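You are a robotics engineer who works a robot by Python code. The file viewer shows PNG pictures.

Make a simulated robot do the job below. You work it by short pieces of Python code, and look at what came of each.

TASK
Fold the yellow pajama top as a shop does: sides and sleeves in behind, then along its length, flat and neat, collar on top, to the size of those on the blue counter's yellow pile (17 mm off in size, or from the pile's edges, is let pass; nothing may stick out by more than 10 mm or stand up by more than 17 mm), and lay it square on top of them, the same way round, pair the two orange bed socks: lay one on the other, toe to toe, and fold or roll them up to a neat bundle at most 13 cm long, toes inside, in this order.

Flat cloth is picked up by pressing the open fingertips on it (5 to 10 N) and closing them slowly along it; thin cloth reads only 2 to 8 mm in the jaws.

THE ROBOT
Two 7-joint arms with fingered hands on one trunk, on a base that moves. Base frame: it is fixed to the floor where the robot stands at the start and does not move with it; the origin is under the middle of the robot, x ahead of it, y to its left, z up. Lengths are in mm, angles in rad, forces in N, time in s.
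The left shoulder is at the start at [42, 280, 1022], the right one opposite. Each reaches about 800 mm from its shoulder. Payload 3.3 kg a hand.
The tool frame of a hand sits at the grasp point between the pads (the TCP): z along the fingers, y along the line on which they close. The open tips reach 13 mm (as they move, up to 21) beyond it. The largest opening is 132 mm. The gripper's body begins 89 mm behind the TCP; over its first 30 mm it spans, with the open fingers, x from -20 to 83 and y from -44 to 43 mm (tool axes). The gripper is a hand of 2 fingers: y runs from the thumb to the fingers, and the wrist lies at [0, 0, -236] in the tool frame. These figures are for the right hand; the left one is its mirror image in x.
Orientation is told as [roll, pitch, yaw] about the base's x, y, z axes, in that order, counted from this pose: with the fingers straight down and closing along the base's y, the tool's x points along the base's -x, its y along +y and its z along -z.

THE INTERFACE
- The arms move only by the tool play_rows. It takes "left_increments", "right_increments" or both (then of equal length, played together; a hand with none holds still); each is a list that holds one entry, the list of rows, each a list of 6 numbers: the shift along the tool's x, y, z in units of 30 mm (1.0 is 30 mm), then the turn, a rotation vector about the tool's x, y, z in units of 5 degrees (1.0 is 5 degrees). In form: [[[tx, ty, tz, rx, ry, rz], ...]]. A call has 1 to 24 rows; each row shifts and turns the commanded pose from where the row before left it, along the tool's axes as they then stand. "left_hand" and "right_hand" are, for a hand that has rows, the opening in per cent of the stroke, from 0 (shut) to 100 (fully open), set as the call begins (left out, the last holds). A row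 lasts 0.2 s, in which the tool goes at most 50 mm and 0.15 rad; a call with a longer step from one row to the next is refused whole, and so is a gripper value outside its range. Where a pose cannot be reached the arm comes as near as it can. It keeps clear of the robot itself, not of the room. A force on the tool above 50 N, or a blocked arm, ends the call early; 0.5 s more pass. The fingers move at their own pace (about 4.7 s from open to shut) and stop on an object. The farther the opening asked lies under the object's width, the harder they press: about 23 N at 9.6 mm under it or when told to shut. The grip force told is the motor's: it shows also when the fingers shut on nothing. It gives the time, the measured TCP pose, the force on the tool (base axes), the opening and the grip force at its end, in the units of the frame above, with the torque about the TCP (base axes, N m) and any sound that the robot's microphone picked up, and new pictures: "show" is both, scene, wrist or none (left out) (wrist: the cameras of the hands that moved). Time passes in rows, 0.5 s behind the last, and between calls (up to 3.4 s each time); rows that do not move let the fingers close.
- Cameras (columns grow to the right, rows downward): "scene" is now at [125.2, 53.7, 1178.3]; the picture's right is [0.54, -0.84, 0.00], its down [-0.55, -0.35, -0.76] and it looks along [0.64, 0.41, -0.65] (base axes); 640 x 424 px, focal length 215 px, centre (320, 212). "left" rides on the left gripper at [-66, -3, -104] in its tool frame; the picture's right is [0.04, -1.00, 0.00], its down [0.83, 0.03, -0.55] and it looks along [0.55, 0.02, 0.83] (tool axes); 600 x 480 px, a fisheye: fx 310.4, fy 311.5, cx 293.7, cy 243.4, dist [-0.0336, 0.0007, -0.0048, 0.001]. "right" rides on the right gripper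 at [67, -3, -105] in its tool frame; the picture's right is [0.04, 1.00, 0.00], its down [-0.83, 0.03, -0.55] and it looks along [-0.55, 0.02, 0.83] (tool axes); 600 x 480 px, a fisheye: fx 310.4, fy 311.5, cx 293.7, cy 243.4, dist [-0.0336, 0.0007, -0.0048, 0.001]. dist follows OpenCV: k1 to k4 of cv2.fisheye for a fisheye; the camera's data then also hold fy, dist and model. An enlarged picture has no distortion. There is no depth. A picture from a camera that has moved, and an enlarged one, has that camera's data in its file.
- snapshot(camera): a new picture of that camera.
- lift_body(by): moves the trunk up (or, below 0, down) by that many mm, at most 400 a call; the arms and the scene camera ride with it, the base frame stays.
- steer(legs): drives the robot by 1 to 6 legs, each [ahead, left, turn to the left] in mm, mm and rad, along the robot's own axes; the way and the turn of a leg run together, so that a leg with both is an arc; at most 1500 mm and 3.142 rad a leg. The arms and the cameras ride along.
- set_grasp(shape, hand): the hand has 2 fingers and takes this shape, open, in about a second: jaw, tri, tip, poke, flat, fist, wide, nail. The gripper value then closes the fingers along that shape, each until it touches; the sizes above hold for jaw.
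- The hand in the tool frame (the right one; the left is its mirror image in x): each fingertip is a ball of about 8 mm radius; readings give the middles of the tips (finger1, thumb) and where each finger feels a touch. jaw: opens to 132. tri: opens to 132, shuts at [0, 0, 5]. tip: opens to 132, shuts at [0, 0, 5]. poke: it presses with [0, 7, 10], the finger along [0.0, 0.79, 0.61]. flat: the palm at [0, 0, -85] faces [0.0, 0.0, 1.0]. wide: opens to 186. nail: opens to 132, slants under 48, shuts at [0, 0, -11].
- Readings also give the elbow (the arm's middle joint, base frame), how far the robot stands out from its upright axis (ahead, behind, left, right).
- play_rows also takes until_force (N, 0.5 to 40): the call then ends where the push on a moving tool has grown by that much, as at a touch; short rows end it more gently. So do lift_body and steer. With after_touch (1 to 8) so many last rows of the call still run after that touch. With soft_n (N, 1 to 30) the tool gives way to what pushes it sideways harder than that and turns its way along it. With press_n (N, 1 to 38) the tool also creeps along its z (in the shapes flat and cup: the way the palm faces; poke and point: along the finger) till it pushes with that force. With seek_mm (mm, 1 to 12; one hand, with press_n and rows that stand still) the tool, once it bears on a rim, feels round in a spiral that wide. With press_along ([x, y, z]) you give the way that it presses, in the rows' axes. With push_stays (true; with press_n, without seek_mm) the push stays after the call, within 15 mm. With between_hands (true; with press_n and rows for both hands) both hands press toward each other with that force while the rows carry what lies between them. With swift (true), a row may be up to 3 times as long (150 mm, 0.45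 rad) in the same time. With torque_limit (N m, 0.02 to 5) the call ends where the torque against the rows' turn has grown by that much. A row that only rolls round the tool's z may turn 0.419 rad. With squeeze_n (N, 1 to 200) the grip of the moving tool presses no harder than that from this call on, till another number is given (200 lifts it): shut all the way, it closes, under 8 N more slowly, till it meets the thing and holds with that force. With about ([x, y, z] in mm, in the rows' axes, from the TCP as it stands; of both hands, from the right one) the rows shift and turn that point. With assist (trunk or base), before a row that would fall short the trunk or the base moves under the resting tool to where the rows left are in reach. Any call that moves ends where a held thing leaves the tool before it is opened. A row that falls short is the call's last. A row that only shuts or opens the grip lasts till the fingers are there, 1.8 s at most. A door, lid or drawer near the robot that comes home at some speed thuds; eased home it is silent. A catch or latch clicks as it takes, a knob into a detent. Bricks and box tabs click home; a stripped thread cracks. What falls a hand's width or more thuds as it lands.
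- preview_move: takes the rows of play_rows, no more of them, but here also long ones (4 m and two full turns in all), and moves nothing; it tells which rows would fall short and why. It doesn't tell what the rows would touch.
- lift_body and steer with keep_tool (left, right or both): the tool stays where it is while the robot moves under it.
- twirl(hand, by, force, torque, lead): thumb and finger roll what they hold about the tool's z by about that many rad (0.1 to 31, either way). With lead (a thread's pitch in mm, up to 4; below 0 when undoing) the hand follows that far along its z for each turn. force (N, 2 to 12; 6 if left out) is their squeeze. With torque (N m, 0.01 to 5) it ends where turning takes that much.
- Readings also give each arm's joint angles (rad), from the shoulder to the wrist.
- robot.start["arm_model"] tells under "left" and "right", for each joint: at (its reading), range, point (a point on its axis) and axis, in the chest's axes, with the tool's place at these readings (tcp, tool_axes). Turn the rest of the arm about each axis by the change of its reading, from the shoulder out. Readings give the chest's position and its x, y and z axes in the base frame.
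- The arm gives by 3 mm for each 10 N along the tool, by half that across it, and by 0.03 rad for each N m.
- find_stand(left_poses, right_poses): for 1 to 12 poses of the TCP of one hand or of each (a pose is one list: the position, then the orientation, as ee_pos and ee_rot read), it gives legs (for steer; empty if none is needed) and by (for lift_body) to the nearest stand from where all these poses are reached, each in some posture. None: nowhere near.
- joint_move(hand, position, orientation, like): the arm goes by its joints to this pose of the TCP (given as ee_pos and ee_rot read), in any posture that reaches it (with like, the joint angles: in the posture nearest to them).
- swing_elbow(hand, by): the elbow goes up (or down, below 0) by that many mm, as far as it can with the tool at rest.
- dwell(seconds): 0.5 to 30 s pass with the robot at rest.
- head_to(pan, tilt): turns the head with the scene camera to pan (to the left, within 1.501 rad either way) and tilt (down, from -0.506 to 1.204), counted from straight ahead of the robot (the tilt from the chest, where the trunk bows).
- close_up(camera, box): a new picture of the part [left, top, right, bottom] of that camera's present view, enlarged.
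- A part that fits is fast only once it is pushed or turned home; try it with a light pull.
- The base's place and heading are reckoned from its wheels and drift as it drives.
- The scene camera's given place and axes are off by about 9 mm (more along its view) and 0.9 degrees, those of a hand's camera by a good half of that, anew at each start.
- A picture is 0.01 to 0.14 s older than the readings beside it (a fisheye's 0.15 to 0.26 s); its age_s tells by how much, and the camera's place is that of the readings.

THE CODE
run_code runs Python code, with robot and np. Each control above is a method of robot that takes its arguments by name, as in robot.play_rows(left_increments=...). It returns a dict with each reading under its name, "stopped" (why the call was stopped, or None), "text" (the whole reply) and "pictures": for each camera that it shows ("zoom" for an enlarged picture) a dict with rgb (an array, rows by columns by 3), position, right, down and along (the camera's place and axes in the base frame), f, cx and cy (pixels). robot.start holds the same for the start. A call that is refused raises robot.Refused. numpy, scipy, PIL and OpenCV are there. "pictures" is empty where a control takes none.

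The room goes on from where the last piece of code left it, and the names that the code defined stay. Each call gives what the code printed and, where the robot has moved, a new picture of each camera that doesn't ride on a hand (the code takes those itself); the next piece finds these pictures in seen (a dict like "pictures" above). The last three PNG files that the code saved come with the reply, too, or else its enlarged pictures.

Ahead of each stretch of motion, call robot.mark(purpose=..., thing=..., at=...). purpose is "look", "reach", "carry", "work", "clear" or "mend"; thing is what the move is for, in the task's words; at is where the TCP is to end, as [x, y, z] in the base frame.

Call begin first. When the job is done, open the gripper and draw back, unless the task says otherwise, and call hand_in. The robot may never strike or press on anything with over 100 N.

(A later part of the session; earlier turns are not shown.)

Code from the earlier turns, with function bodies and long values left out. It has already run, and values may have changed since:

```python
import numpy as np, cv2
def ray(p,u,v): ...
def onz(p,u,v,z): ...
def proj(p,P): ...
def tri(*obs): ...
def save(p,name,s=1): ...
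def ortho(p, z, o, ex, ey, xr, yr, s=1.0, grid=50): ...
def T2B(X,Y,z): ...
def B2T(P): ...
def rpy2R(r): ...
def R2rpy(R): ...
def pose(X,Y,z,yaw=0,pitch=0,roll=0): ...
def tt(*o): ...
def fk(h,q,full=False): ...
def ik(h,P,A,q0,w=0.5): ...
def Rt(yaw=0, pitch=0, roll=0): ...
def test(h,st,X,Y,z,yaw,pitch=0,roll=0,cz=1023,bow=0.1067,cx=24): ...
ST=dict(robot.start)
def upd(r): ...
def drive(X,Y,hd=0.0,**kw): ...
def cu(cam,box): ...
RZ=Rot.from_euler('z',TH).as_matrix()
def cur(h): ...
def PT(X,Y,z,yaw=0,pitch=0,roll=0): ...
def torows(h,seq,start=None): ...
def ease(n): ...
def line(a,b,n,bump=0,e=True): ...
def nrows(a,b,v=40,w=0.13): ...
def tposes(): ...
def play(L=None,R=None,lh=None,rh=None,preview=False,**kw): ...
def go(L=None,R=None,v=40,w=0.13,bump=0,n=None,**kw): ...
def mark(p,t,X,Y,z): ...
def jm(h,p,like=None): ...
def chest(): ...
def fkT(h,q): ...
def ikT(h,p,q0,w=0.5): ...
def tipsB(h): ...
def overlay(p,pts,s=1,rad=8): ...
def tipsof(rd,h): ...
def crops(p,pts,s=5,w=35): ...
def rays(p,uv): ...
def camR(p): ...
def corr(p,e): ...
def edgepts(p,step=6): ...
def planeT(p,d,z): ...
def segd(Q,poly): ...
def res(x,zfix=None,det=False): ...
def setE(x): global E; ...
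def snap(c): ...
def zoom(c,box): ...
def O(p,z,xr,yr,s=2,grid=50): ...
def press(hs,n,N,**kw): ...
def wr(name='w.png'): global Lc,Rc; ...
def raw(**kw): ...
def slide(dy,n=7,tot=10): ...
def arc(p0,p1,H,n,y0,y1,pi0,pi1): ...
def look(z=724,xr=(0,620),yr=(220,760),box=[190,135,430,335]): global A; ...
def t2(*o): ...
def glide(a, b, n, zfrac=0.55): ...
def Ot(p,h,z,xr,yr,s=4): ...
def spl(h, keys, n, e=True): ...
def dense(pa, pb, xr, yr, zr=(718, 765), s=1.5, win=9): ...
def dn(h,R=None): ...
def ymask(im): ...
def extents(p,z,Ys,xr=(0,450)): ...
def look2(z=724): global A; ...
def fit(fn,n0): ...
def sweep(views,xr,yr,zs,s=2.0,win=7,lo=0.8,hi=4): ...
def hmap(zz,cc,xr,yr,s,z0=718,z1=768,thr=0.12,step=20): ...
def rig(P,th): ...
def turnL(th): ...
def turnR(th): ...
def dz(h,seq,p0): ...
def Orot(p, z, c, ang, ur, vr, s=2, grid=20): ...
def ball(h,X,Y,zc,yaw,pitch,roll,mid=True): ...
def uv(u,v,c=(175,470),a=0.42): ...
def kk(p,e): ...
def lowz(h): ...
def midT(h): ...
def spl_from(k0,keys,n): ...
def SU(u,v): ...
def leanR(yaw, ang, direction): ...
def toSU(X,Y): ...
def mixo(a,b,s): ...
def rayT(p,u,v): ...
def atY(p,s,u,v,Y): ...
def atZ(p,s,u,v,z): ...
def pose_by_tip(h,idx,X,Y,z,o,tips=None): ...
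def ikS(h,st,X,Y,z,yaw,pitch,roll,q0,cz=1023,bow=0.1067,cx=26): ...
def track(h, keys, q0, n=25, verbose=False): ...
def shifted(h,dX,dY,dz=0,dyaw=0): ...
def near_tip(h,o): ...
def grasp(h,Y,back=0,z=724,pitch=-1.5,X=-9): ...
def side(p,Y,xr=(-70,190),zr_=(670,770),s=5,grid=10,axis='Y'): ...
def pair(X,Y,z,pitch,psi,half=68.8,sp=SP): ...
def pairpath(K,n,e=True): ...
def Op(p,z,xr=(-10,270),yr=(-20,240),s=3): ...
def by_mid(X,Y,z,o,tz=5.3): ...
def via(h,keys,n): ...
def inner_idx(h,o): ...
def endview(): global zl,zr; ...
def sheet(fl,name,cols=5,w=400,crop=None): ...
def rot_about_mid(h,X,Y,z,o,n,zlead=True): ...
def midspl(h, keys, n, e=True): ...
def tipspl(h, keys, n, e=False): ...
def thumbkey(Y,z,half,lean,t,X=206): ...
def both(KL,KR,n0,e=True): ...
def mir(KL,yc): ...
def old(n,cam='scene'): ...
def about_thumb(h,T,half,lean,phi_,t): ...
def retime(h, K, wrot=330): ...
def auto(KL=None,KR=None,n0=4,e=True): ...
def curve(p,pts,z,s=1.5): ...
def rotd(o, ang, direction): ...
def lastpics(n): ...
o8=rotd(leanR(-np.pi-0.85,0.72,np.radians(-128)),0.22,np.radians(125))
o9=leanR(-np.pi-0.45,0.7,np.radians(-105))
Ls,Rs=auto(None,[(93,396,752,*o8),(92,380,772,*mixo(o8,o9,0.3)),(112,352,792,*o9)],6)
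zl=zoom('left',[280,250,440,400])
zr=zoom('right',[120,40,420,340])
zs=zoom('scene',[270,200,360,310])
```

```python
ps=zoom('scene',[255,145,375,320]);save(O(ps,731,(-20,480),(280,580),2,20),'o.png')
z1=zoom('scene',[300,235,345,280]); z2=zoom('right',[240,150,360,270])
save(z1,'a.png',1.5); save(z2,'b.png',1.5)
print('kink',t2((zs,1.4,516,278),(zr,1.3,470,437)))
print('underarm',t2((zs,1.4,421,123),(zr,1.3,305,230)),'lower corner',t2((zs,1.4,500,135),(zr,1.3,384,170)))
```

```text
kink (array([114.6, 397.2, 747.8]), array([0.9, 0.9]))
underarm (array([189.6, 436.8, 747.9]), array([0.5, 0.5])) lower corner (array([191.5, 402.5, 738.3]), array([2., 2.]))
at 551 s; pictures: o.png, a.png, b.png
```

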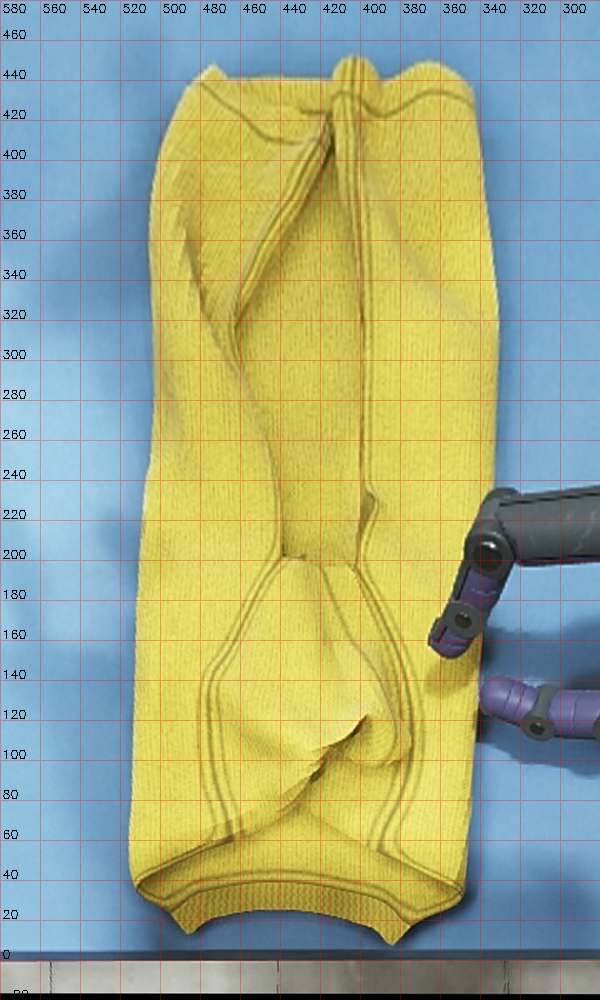

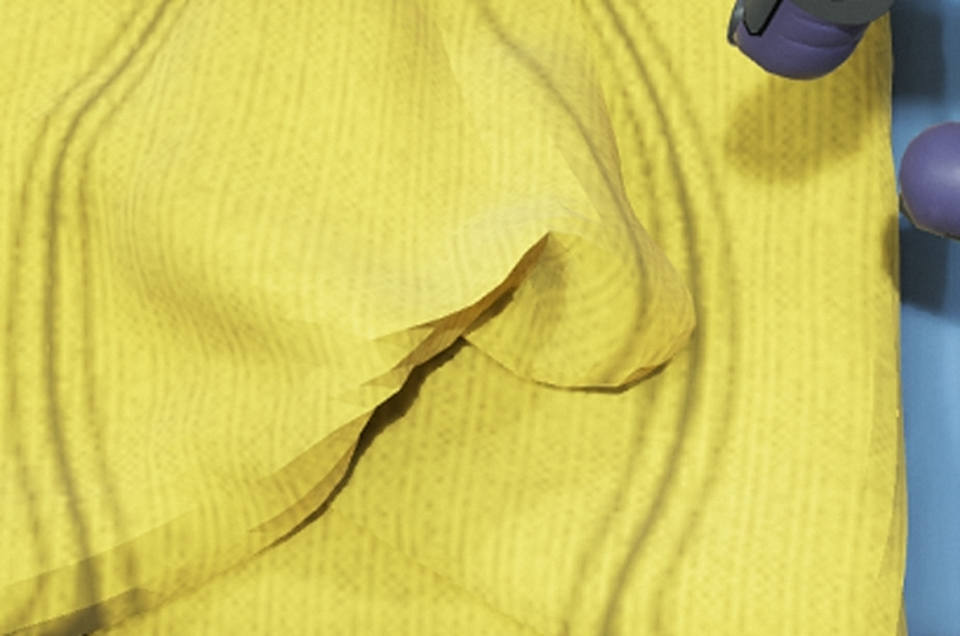

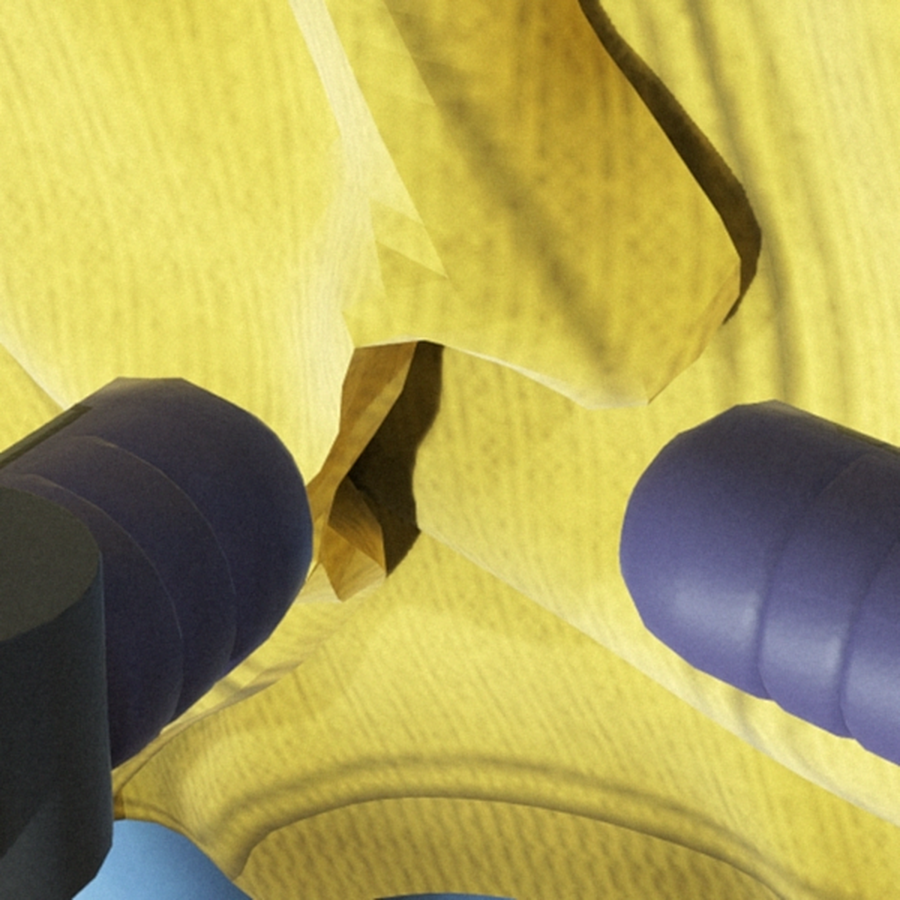

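```python
mark('mend','tip of the left sleeve',116,368,752)
o10=leanR(-np.pi-0.2,0.56,np.radians(-101))
tp=np.array(ST['right_fingertips']); 
def key_low(h,X,Y,z,o):
    R=RZ@Rt(*o);T=[R@np.array(t) for t in ST[h+'_fingertips']];lo=min(T,key=lambda t:t[2]);m=R@np.array([0,0,5.3])
    return (*B2T(T2B(X,Y,z)-lo+m),*o)
K=[key_low('right',104,378,765,o10),key_low('right',105,387,748,o10),key_low('right',105,386,737.5,o10)]
Ls,Rs=auto(None,K,5); r=play(None,Rs)
print([B2T(t).round(1) for t in tipsB('right')])
K=[key_low('right',110,370,737.5,o10),key_low('right',112,366,745,o10),key_low('right',125,345,775,o10)]
Rs=midspl('right',[(*K[0],4),(*K[1],5.3),(*K[2],8)],9); r=play(None,Rs)
z1=zoom('scene',[290,225,355,285]); z2=zoom('right',[200,110,400,310])
save(z1,'a.png',1.5); save(z2,'b.png',1.3)
```

```text
left T [299.3 617.8 834.5] yaw,roll,pitch [ 0.348 -0.504 -0.097] F [0.3, 0.4, 0.4] open 28.5 grip 0.1 tips [[-0.5, 22.9, 5.6], [-0.5, -23.8, 5.3]] q [1.997, 0.483, -1.915, 1.098, -1.091, 0.677, -2.025]
right T [107.5 398.9 750.2] yaw,roll,pitch [ 2.906  0.552 -0.12 ] F [-0.3, -0.2, 0.5] open 18.9 grip 0.0 tips [[0.1, 17.5, 4.7], [0.0, -17.3, 5.1]] q [1.791, 0.442, -1.782, 2.105, -0.833, -0.141, -1.326]
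t 552.0 stopped None base [-2.47428e+02  4.20041e+02  3.33000e-01] chest [-220.  422. 1025.]
["right joints allow a turn about the tool's z of: [4.363, -1.745]"]
[array([105.1, 386.8, 736.9]), array([111. , 415.9, 755.1])]
left T [299.2 617.6 834.5] yaw,roll,pitch [ 0.348 -0.504 -0.097] F [0.3, 0.3, 0.4] open 28.5 grip 0.1 tips [[-0.5, 22.9, 5.6], [-0.5, -23.8, 5.3]] q [1.995, 0.483, -1.915, 1.096, -1.091, 0.677, -2.025]
right T [127.  356.9 789. ] yaw,roll,pitch [ 2.907  0.544 -0.118] F [-0.8, -0.5, 0.0] open 18.9 grip 0.0 tips [[0.1, 17.5, 4.7], [0.0, -17.3, 5.1]] q [1.902, 0.583, -1.763, 2.114, -0.867, 0.033, -1.374]
t 554.2 stopped None base [-2.47428e+02  4.20041e+02  3.33000e-01] chest [-220.  422. 1026.]
["right joints allow a turn about the tool's z of: [4.363, -1.571]"]
at 554 s; pictures: scene, a.png, b.png
```

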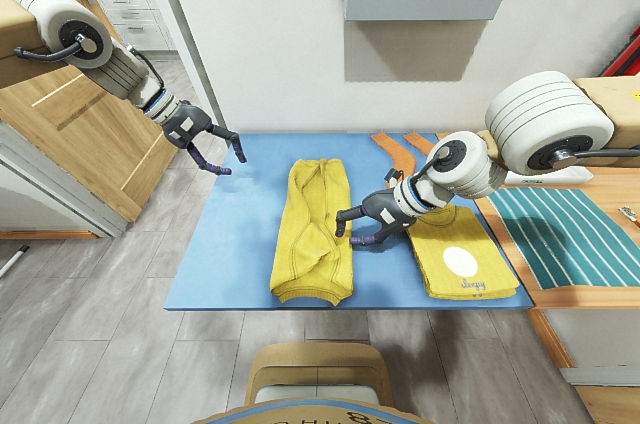

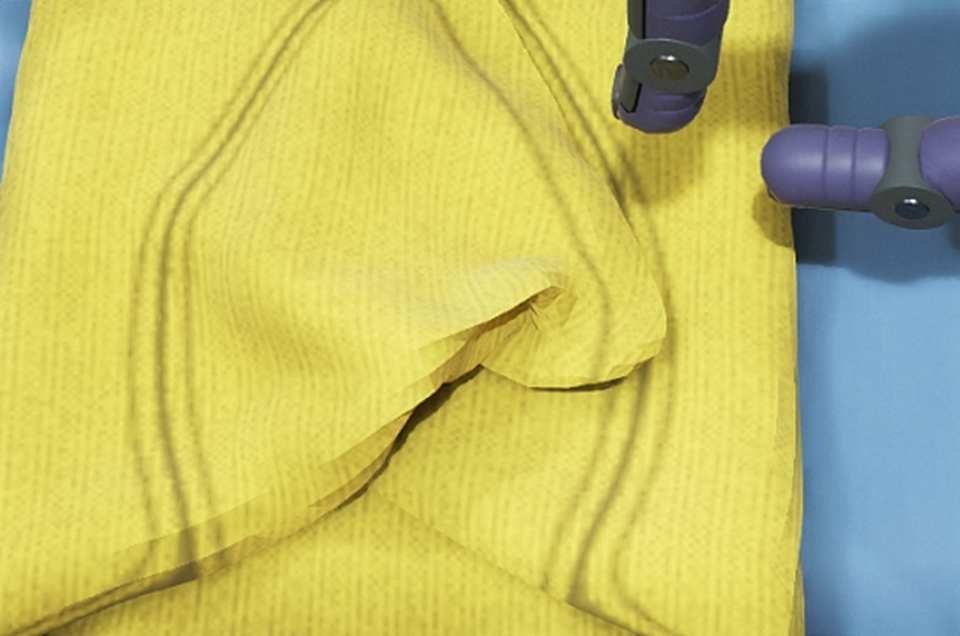

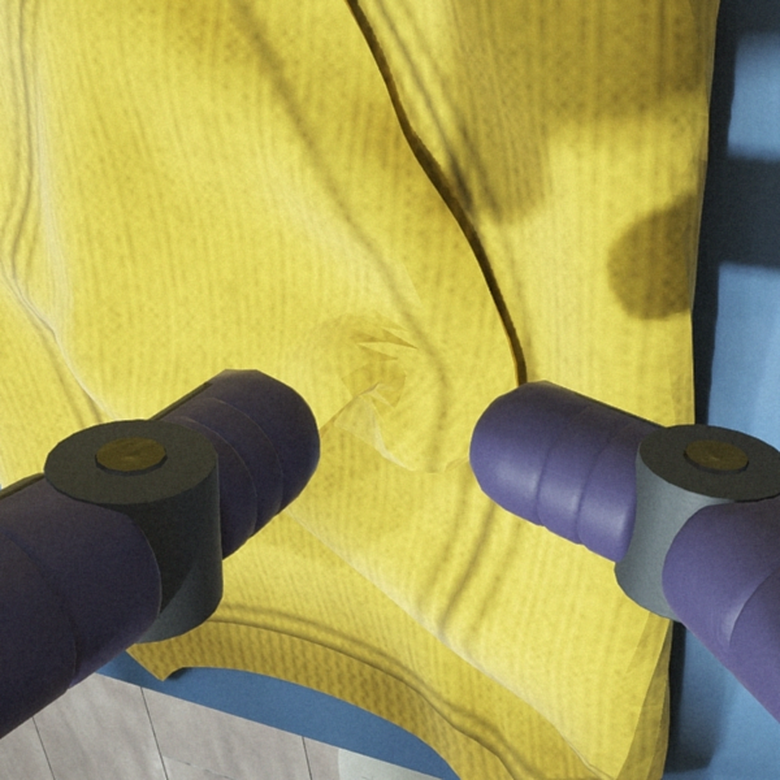

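```python
mark('mend','left side flap of the pajama top',385,425,775)
drive(-142,420); tposes()
oS=rotd(leanR(-np.pi-0.3,0.42,np.radians(-107)),0.36,np.radians(163))
Ls,Rs=auto([(385,570,815,0.35,-0.35,-0.55)],[(380,420,780,*oS)],6)
r=play(Ls,Rs,preview=True)
if 'every row' in r['text']:
    r=play(Ls,Rs,rh=20)
    ps=zoom('scene',[250,150,380,270]); wr()
    save(ps,'a.png',1.5); save(O(ps,731,(180,480),(300,560),3,20),'o.png')
```

```text
left T [405.4 620.3 833.7] yaw,roll,pitch [ 0.351 -0.504 -0.099] F [0.7, 0.1, 0.4] open 28.5 grip 0.1 tips [[-0.5, 22.9, 5.6], [-0.5, -23.8, 5.3]] q [1.995, 0.482, -1.916, 1.093, -1.089, 0.679, -2.026]
right T [233.6 358.8 788.7] yaw,roll,pitch [ 2.91   0.544 -0.114] F [-0.4, -0.2, 0.0] open 18.9 grip 0.0 tips [[0.1, 17.5, 4.7], [0.0, -17.3, 5.1]] q [1.902, 0.581, -1.763, 2.114, -0.867, 0.033, -1.374]
t 556.0 stopped None base [-1.39087e+02  4.21393e+02  3.39000e-01] chest [-113.  423. 1026.]
every row is in reach
left fingertips at the last pose, as now bent (base frame): [[581.0, 709.0, 802.0], [600.0, 677.0, 830.0]]
right fingertips at the last pose, as now bent (base frame): [[638.0, 534.0, 774.0], [632.0, 565.0, 787.0]]
left T [383.9 574.  819.3] yaw,roll,pitch [ 0.352 -0.551 -0.352] F [0.2, 0.2, 0.1] open 28.5 grip 0.1 tips [[-0.5, 22.9, 5.6], [-0.5, -23.8, 5.3]] q [1.88, 0.7, -1.73, 1.653, -0.878, 0.19, -1.834]
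right T [377.7 418.9 785.1] yaw,roll,pitch [ 2.85   0.3   -0.465] F [-0.6, -0.3, -0.1] open 27.0 grip 0.0 tips [[0.0, 21.5, 5.4], [-0.3, -22.4, 5.0]] q [1.932, 0.101, -1.848, 1.541, -0.963, -0.154, -1.463]
t 558.2 stopped None base [-1.39181e+02  4.21426e+02  3.39000e-01] chest [-114.  424. 1026.]
["left joints allow a turn about the tool's z of: [1.396, -5.061]", "right joints allow a turn about the tool's z of: [4.712, -1.92]"]
at 558 s; pictures: scene, w.png, a.png, o.png
```

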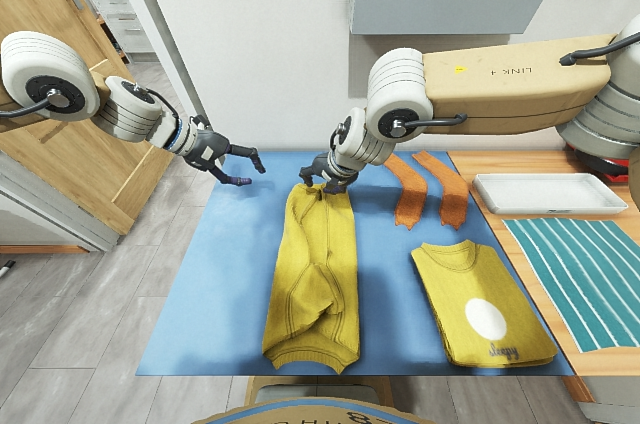

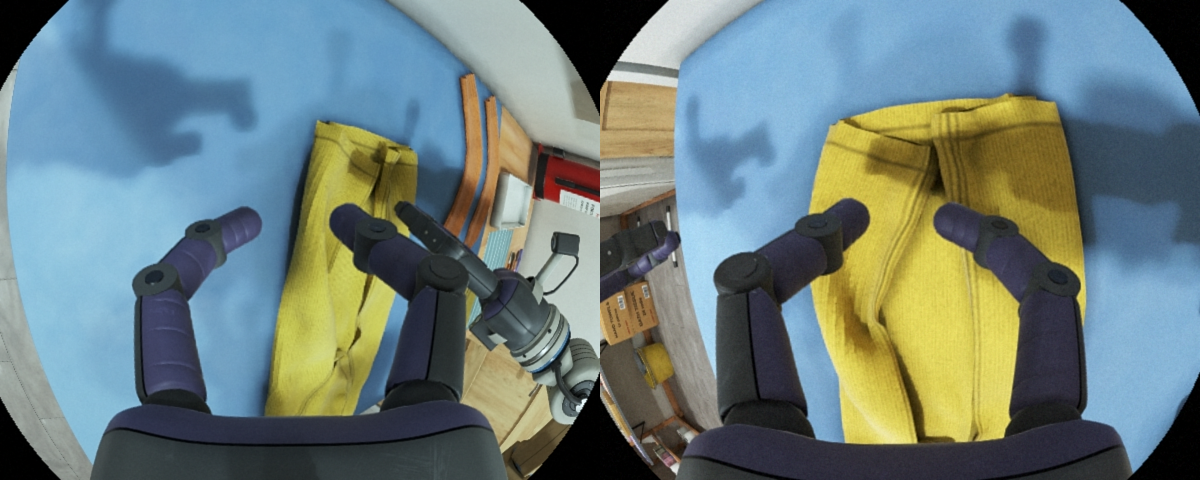

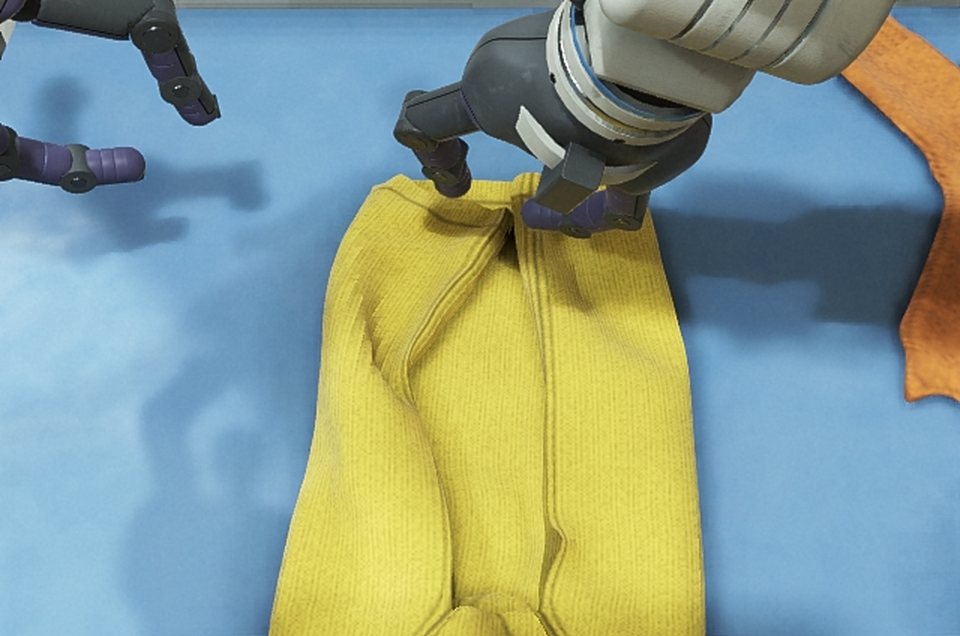

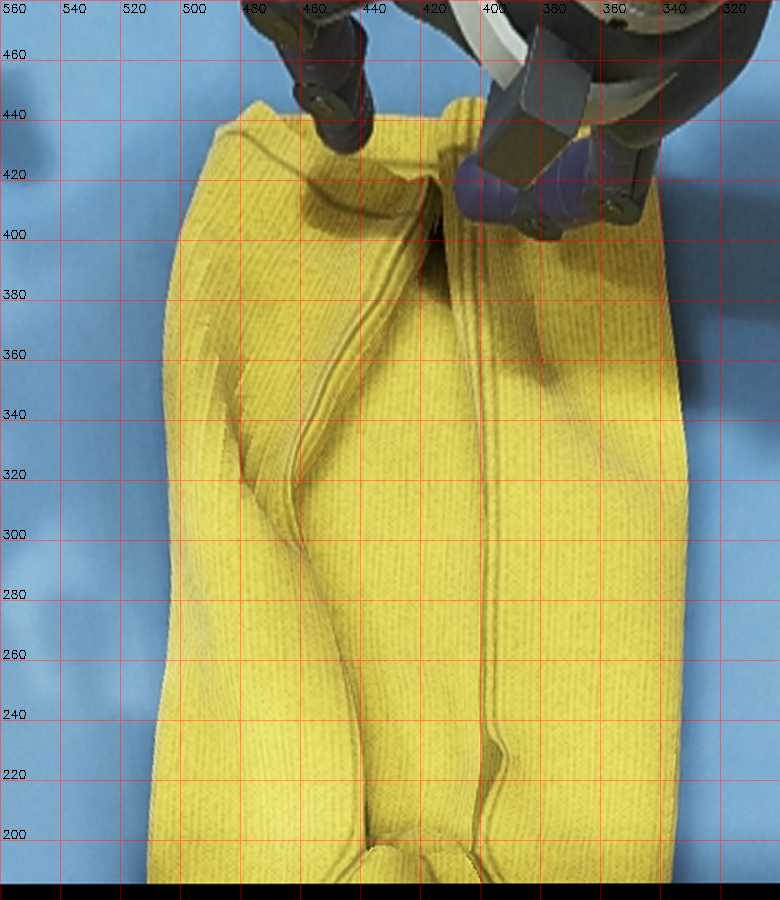

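```python
zr=zoom('right',[200,80,440,360]); zl=zoom('left',[290,100,430,280])
save(zr,'a.png',1.5); save(zl,'b.png',1.5); save(O(zr,731,(300,470),(360,520),5,10),'o.png')
```

```text
at 558 s; pictures: a.png, b.png, o.png
```

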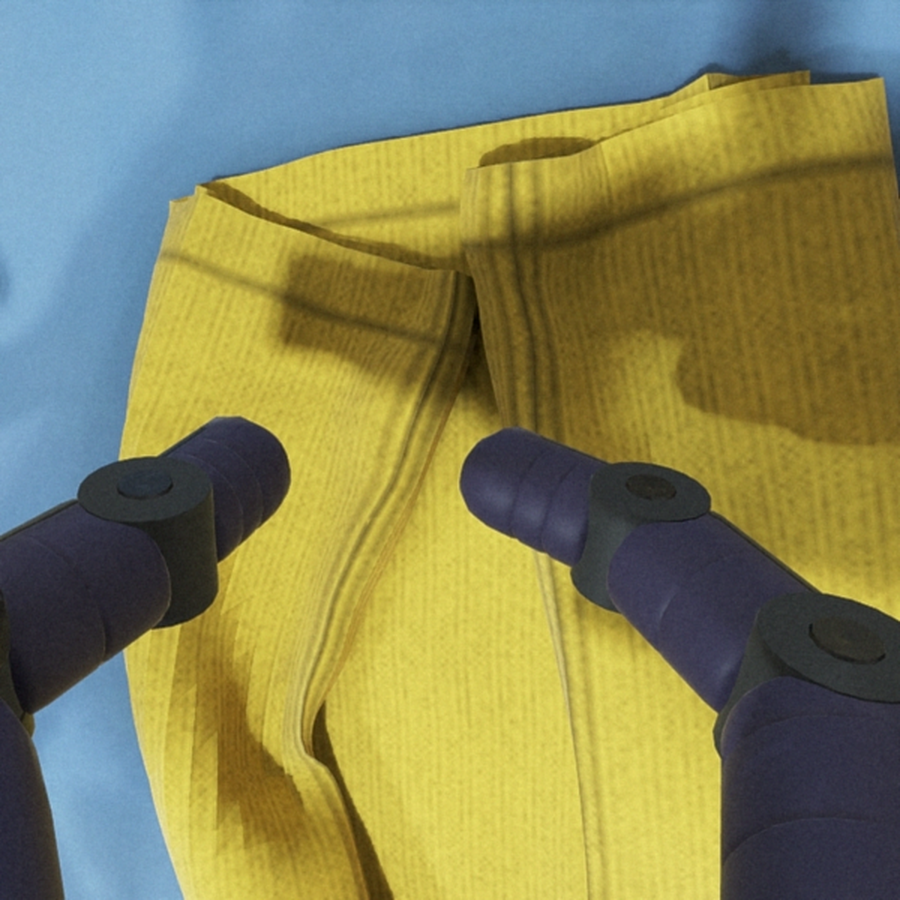

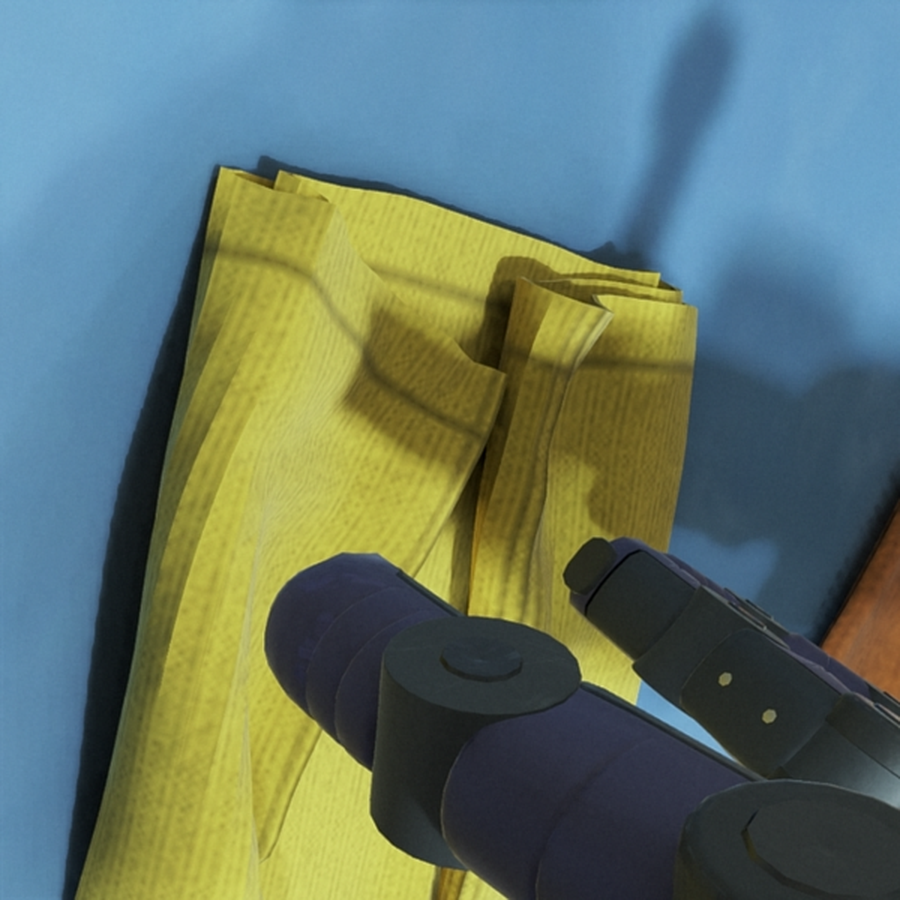

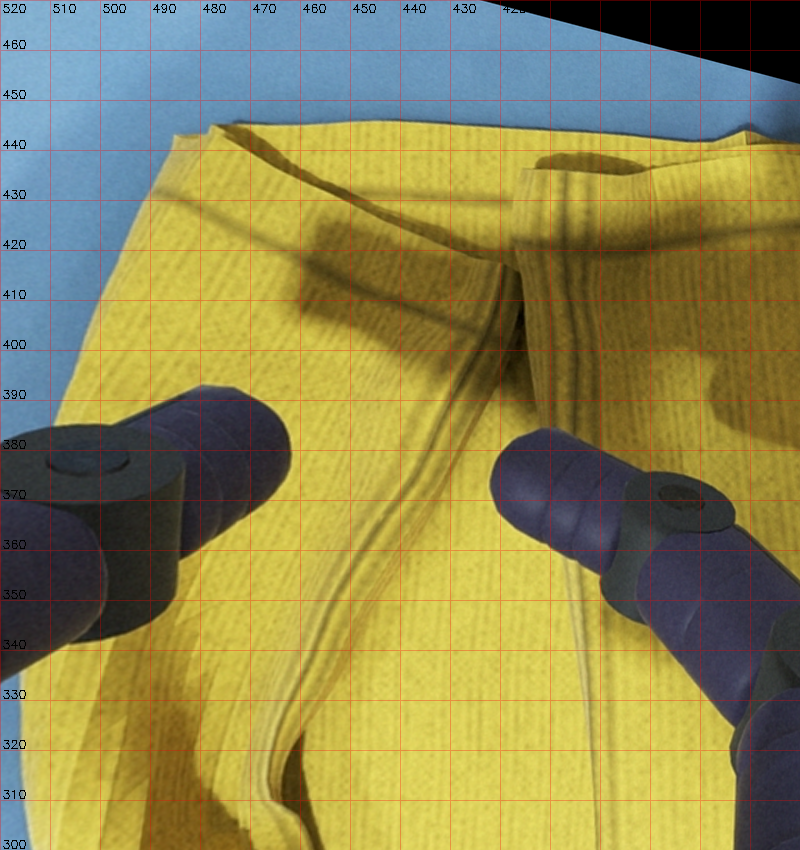

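```python
oS=leanR(-np.pi-0.35,0.46,np.radians(-176))
K=[key_low('right',370,421,752,oS),key_low('right',371,421.5,732.5,oS)]
Ls,Rs=auto(None,K,5)
r=play(None,Rs,preview=True)
if 'every row' in r['text']:
    r=play(None,Rs)
    print([B2T(t).round(1) for t in tipsB('right')])
    zr=zoom('right',[210,130,410,330]); save(zr,'a.png',1.4)
```

```text
every row is in reach
right fingertips at the last pose, as now bent (base frame): [[626.0, 548.0, 733.0], [625.0, 591.0, 741.0]]
left T [384.  573.8 819.3] yaw,roll,pitch [ 0.35  -0.551 -0.353] F [0.4, 0.3, 0.2] open 28.5 grip 0.1 tips [[-0.5, 22.9, 5.6], [-0.5, -23.8, 5.3]] q [1.881, 0.698, -1.73, 1.653, -0.878, 0.19, -1.833]
right T [375.7 441.3 741.4] yaw,roll,pitch [ 2.781  0.032 -0.454] F [-0.4, -0.6, 0.0] open 27.3 grip 0.2 tips [[0.0, 21.5, 5.4], [-0.3, -22.4, 5.0]] q [1.861, -0.276, -1.911, 1.127, -1.19, -0.12, -1.356]
t 559.6 stopped None base [-1.39181e+02  4.21426e+02  3.39000e-01] chest [-114.  424. 1026.]
["right joints allow a turn about the tool's z of: [4.538, -0.175]"]
[array([371.5, 421.4, 732.7]), array([384.4, 462.5, 740.8])]
at 560 s; pictures: scene, a.png
```

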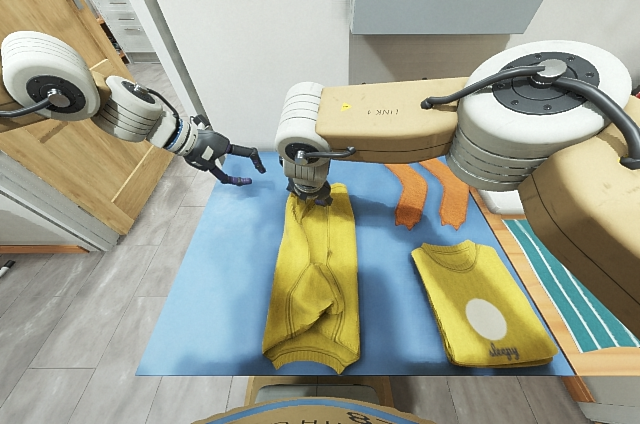

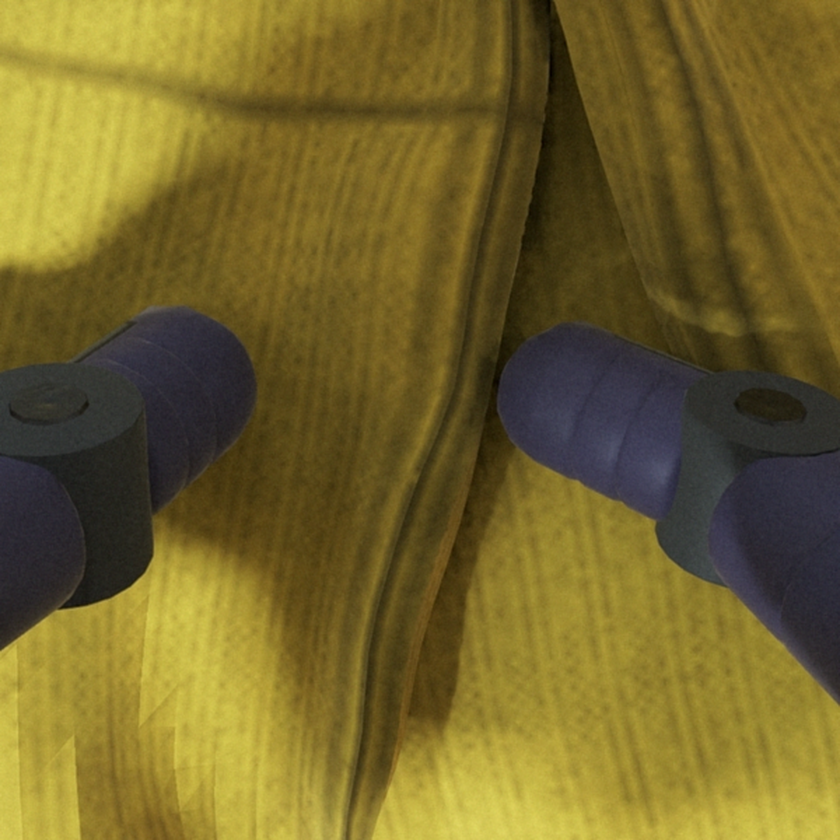

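```python
oS2=leanR(-np.pi-0.2,0.46,np.radians(-177))
Rs=midspl('right',[(377,440,734.5,*oS2,2),(375,433.5,733.5,*oS2,5)],5,False); Rs=Rs+[Rs[-1]]*2
r=play(None,Rs,rh=0)
print([B2T(t).round(1) for t in tipsB('right')])
oS3=leanR(-np.pi-0.05,0.5,np.radians(-160))
Ls,Rs=auto(None,[(380,432,756,*oS3)],4); r=play(None,Rs)
zr=zoom('right',[160,60,460,360]); save(zr,'a.png',1.4); zl=zoom('left',[290,100,430,280]); save(zl,'b.png',1.4)
```

```text
left T [383.9 574.  819.3] yaw,roll,pitch [ 0.35  -0.551 -0.353] F [0.2, 0.2, 0.3] open 28.5 grip 0.0 tips [[-0.5, 22.9, 5.6], [-0.5, -23.8, 5.3]] q [1.88, 0.698, -1.73, 1.653, -0.878, 0.19, -1.833]
right T [372.7 433.4 738.1] yaw,roll,pitch [ 2.936  0.024 -0.46 ] F [-0.3, -0.5, 0.5] open 0.0 grip 23.1 tips [[0.3, 9.0, 6.1], [-0.1, -7.1, 6.0]] q [1.847, -0.248, -1.892, 1.175, -1.211, -0.164, -1.497]
t 561.6 stopped None base [-1.39181e+02  4.21426e+02  3.39000e-01] chest [-114.  424. 1026.]
["right joints allow a turn about the tool's z of: [4.712, -0.698]"]
[array([374.1, 424.7, 731.8]), array([376.5, 440.6, 733.5])]
left T [383.8 573.9 819.3] yaw,roll,pitch [ 0.35  -0.551 -0.353] F [0.3, 0.2, 0.4] open 28.5 grip 0.1 tips [[-0.5, 22.9, 5.6], [-0.5, -23.8, 5.3]] q [1.88, 0.7, -1.73, 1.653, -0.878, 0.19, -1.834]
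right T [376.9 431.3 761. ] yaw,roll,pitch [ 3.052  0.164 -0.481] F [-0.4, -0.5, 0.1] open 0.0 grip 22.9 tips [[0.3, 9.0, 6.1], [-0.1, -7.1, 6.0]] q [1.888, -0.075, -1.855, 1.386, -1.096, -0.199, -1.618]
t 562.9 stopped None base [-1.39181e+02  4.21426e+02  3.39000e-01] chest [-114.  424. 1026.]
["right joints allow a turn about the tool's z of: [4.887, -1.571]"]
at 563 s; pictures: scene, a.png, b.png
```

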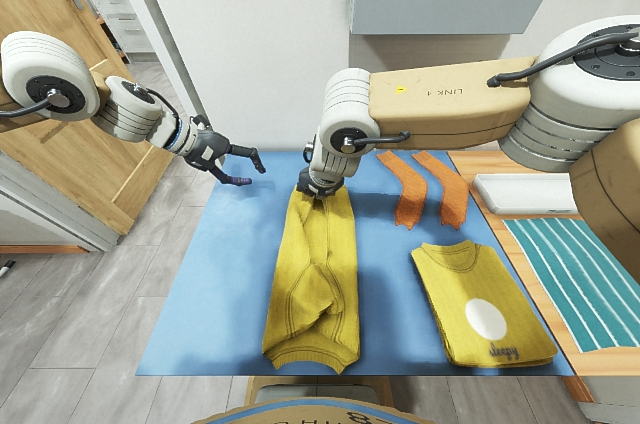

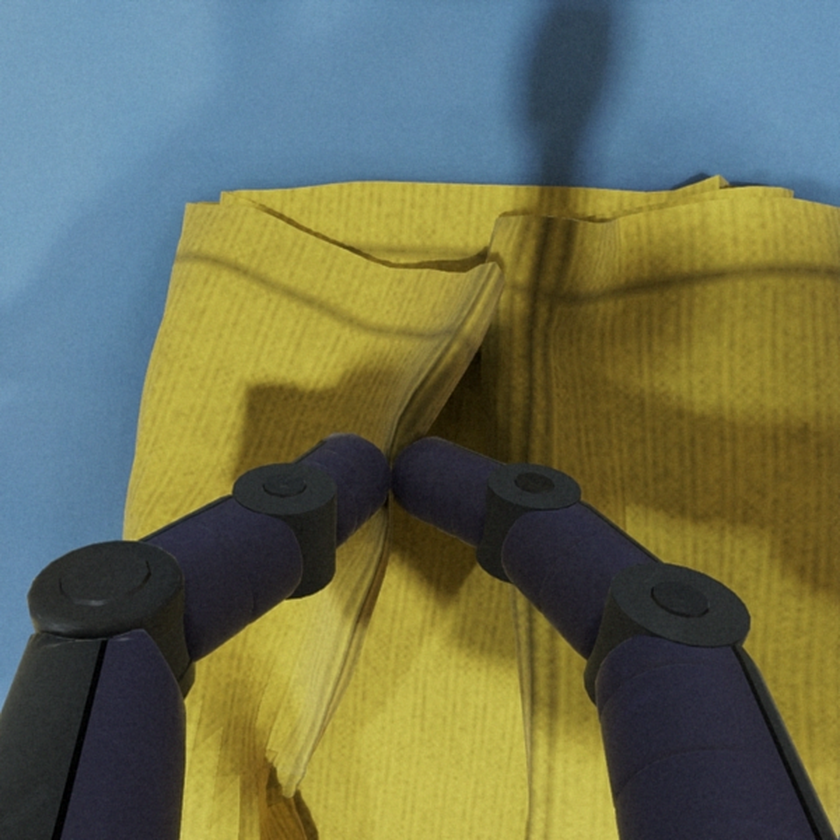

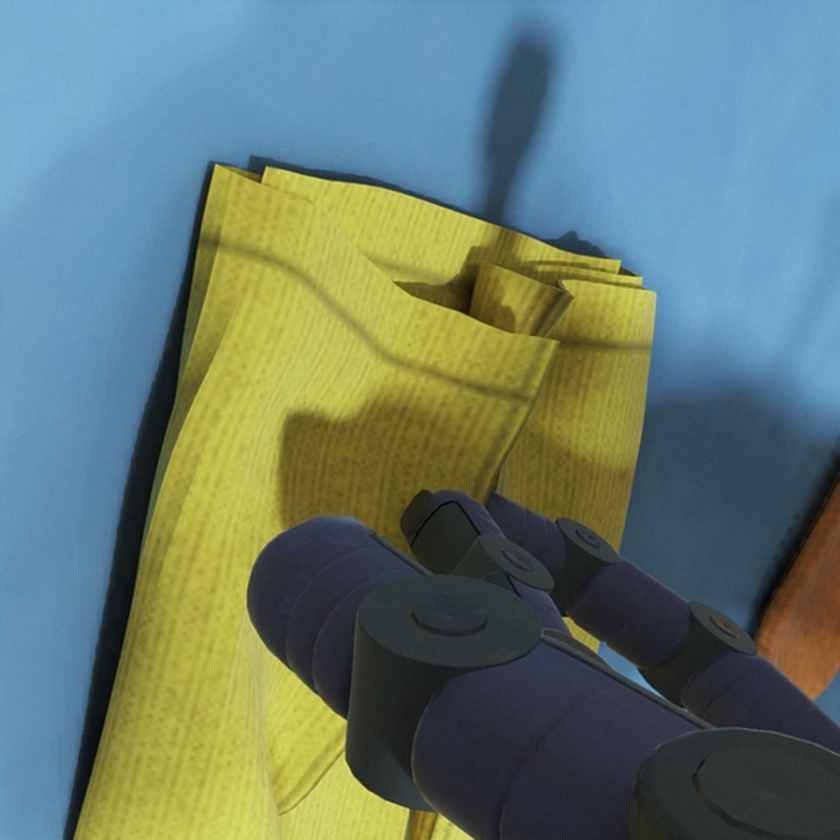

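```python
oS4=leanR(-np.pi+0.16,0.55,np.radians(-148))
Ls,Rs=auto(None,[(390,432,764,*oS4),(398,430,762,*oS4)],5); r=play(None,Rs)
zr=zoom('right',[140,40,480,420]); save(zr,'a.png',1.4); zl=zoom('left',[240,100,450,420]); save(zl,'b.png',1.4)
ps=zoom('scene',[225,165,405,385]);save(O(ps,731,(-20,480),(280,580),2,20),'o.png')
```

```text
left T [384.  573.5 819.8] yaw,roll,pitch [ 0.35  -0.551 -0.353] F [0.0, 0.3, 0.1] open 28.5 grip 0.1 tips [[-0.5, 22.9, 5.6], [-0.5, -23.8, 5.3]] q [1.881, 0.698, -1.73, 1.653, -0.878, 0.19, -1.833]
right T [396.  428.1 765.9] yaw,roll,pitch [-3.048  0.282 -0.472] F [-0.7, -0.6, -0.1] open 0.0 grip 22.5 tips [[0.3, 9.0, 6.1], [-0.1, -7.1, 6.0]] q [1.885, 0.033, -1.883, 1.401, -0.932, -0.145, -1.911]
t 564.4 stopped None base [-1.39181e+02  4.21426e+02  3.39000e-01] chest [-114.  424. 1026.]
["right joints allow a turn about the tool's z of: [5.411, -1.571]"]
at 564 s; pictures: scene, a.png, b.png, o.png
```

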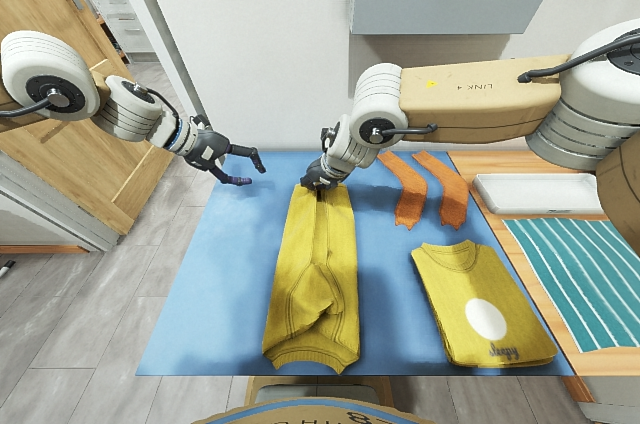

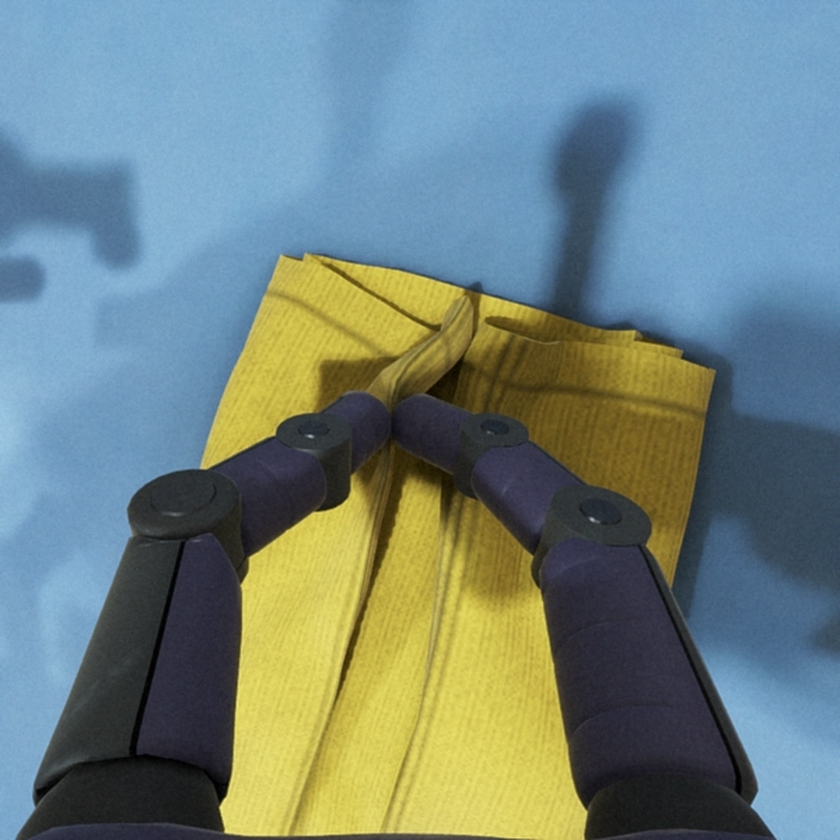

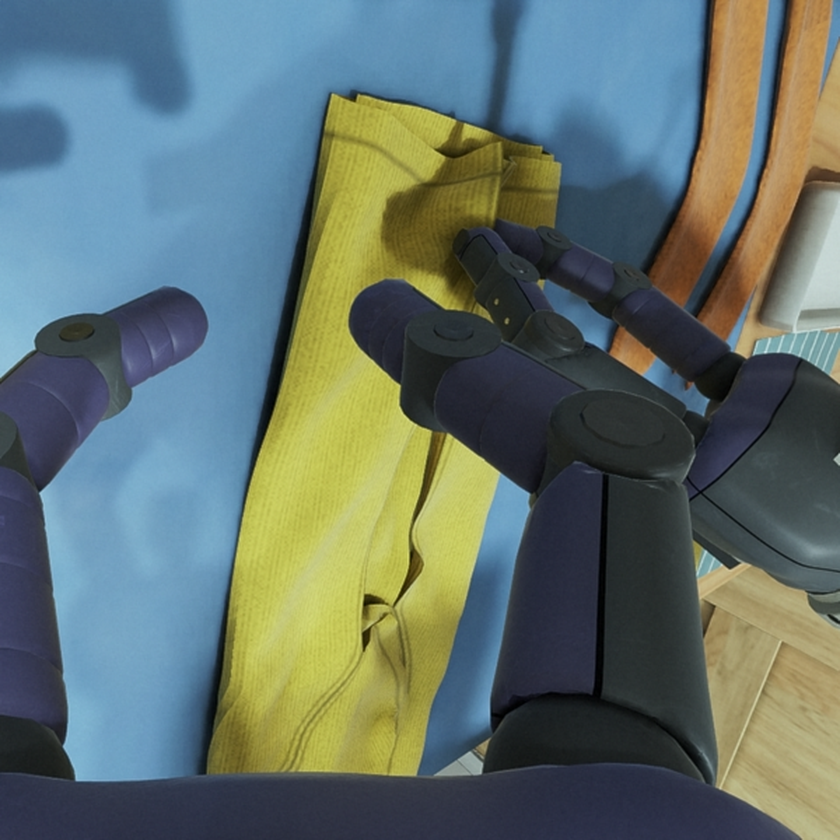

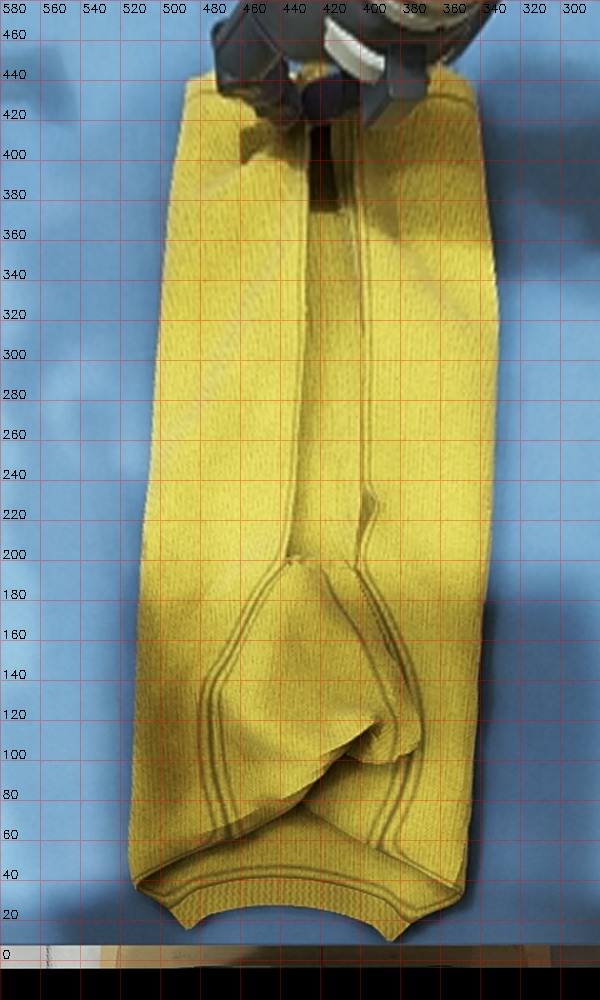

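```python
Ls,Rs=auto(None,[(399,431,737,*oS4)],4); r=play(None,Rs)
mark('clear','left side flap of the pajama top',400,370,800)
Rs=[by_mid(399,431,738,oS4)]*3; r=play(None,Rs,rh=12)
oT=leanR(-np.pi+0.16,0.6,np.radians(-135))
Ls,Rs=auto(None,[(398,427,748,*oS4),(397,415,775,*oS4),(395,375,800,*oT)],5); r=play(None,Rs)
zr=zoom('right',[100,20,480,420]); save(zr,'a.png',1.4); zl=zoom('left',[240,100,450,420]); save(zl,'b.png',1.4)
ps=zoom('scene',[225,165,405,385]);save(O(ps,731,(-20,480),(280,580),2,20),'o.png')
```

```text
left T [384.  573.3 819.8] yaw,roll,pitch [ 0.35  -0.551 -0.353] F [-0.1, 0.3, 0.1] open 28.5 grip 0.1 tips [[-0.5, 22.9, 5.6], [-0.5, -23.8, 5.3]] q [1.881, 0.698, -1.73, 1.653, -0.878, 0.19, -1.833]
right T [396.9 429.2 742.1] yaw,roll,pitch [-3.046  0.279 -0.48 ] F [-0.4, -0.6, 0.8] open 0.0 grip 22.5 tips [[0.3, 9.0, 6.1], [-0.1, -7.1, 6.0]] q [1.834, 0.021, -1.913, 1.386, -0.89, -0.19, -1.929]
t 565.5 stopped None base [-1.39181e+02  4.21426e+02  3.39000e-01] chest [-114.  424. 1026.]
["right joints allow a turn about the tool's z of: [5.934, -1.396]"]
left T [384.  573.4 819.8] yaw,roll,pitch [ 0.35  -0.551 -0.353] F [0.2, 0.3, 0.1] open 28.5 grip 0.0 tips [[-0.5, 22.9, 5.6], [-0.5, -23.8, 5.3]] q [1.881, 0.698, -1.73, 1.653, -0.878, 0.19, -1.833]
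right T [396.8 430.2 742.4] yaw,roll,pitch [-3.055  0.275 -0.481] F [-0.6, -0.4, 0.4] open 17.4 grip 0.1 tips [[-0.2, 15.8, 5.2], [-0.3, -17.3, 5.3]] q [1.836, 0.014, -1.911, 1.381, -0.897, -0.192, -1.918]
t 566.6 stopped None base [-1.39181e+02  4.21426e+02  3.39000e-01] chest [-114.  424. 1026.]
["right joints allow a turn about the tool's z of: [5.934, -1.396]"]
left T [384.  573.2 819.8] yaw,roll,pitch [ 0.35  -0.551 -0.353] F [0.0, 0.1, 0.4] open 28.5 grip 0.0 tips [[-0.5, 22.9, 5.6], [-0.5, -23.8, 5.3]] q [1.881, 0.7, -1.73, 1.653, -0.878, 0.19, -1.833]
right T [392.5 371.8 804.6] yaw,roll,pitch [-3.079  0.418 -0.453] F [-0.4, -0.7, 0.2] open 17.1 grip 0.1 tips [[-0.2, 15.8, 5.2], [-0.2, -15.7, 4.6]] q [1.923, 0.349, -1.82, 1.625, -0.86, -0.075, -1.993]
t 568.2 stopped None base [-1.39181e+02  4.21426e+02  3.39000e-01] chest [-114.  423. 1026.]
["right joints allow a turn about the tool's z of: [5.236, -1.396]"]
at 568 s; pictures: scene, a.png, b.png, o.png
```

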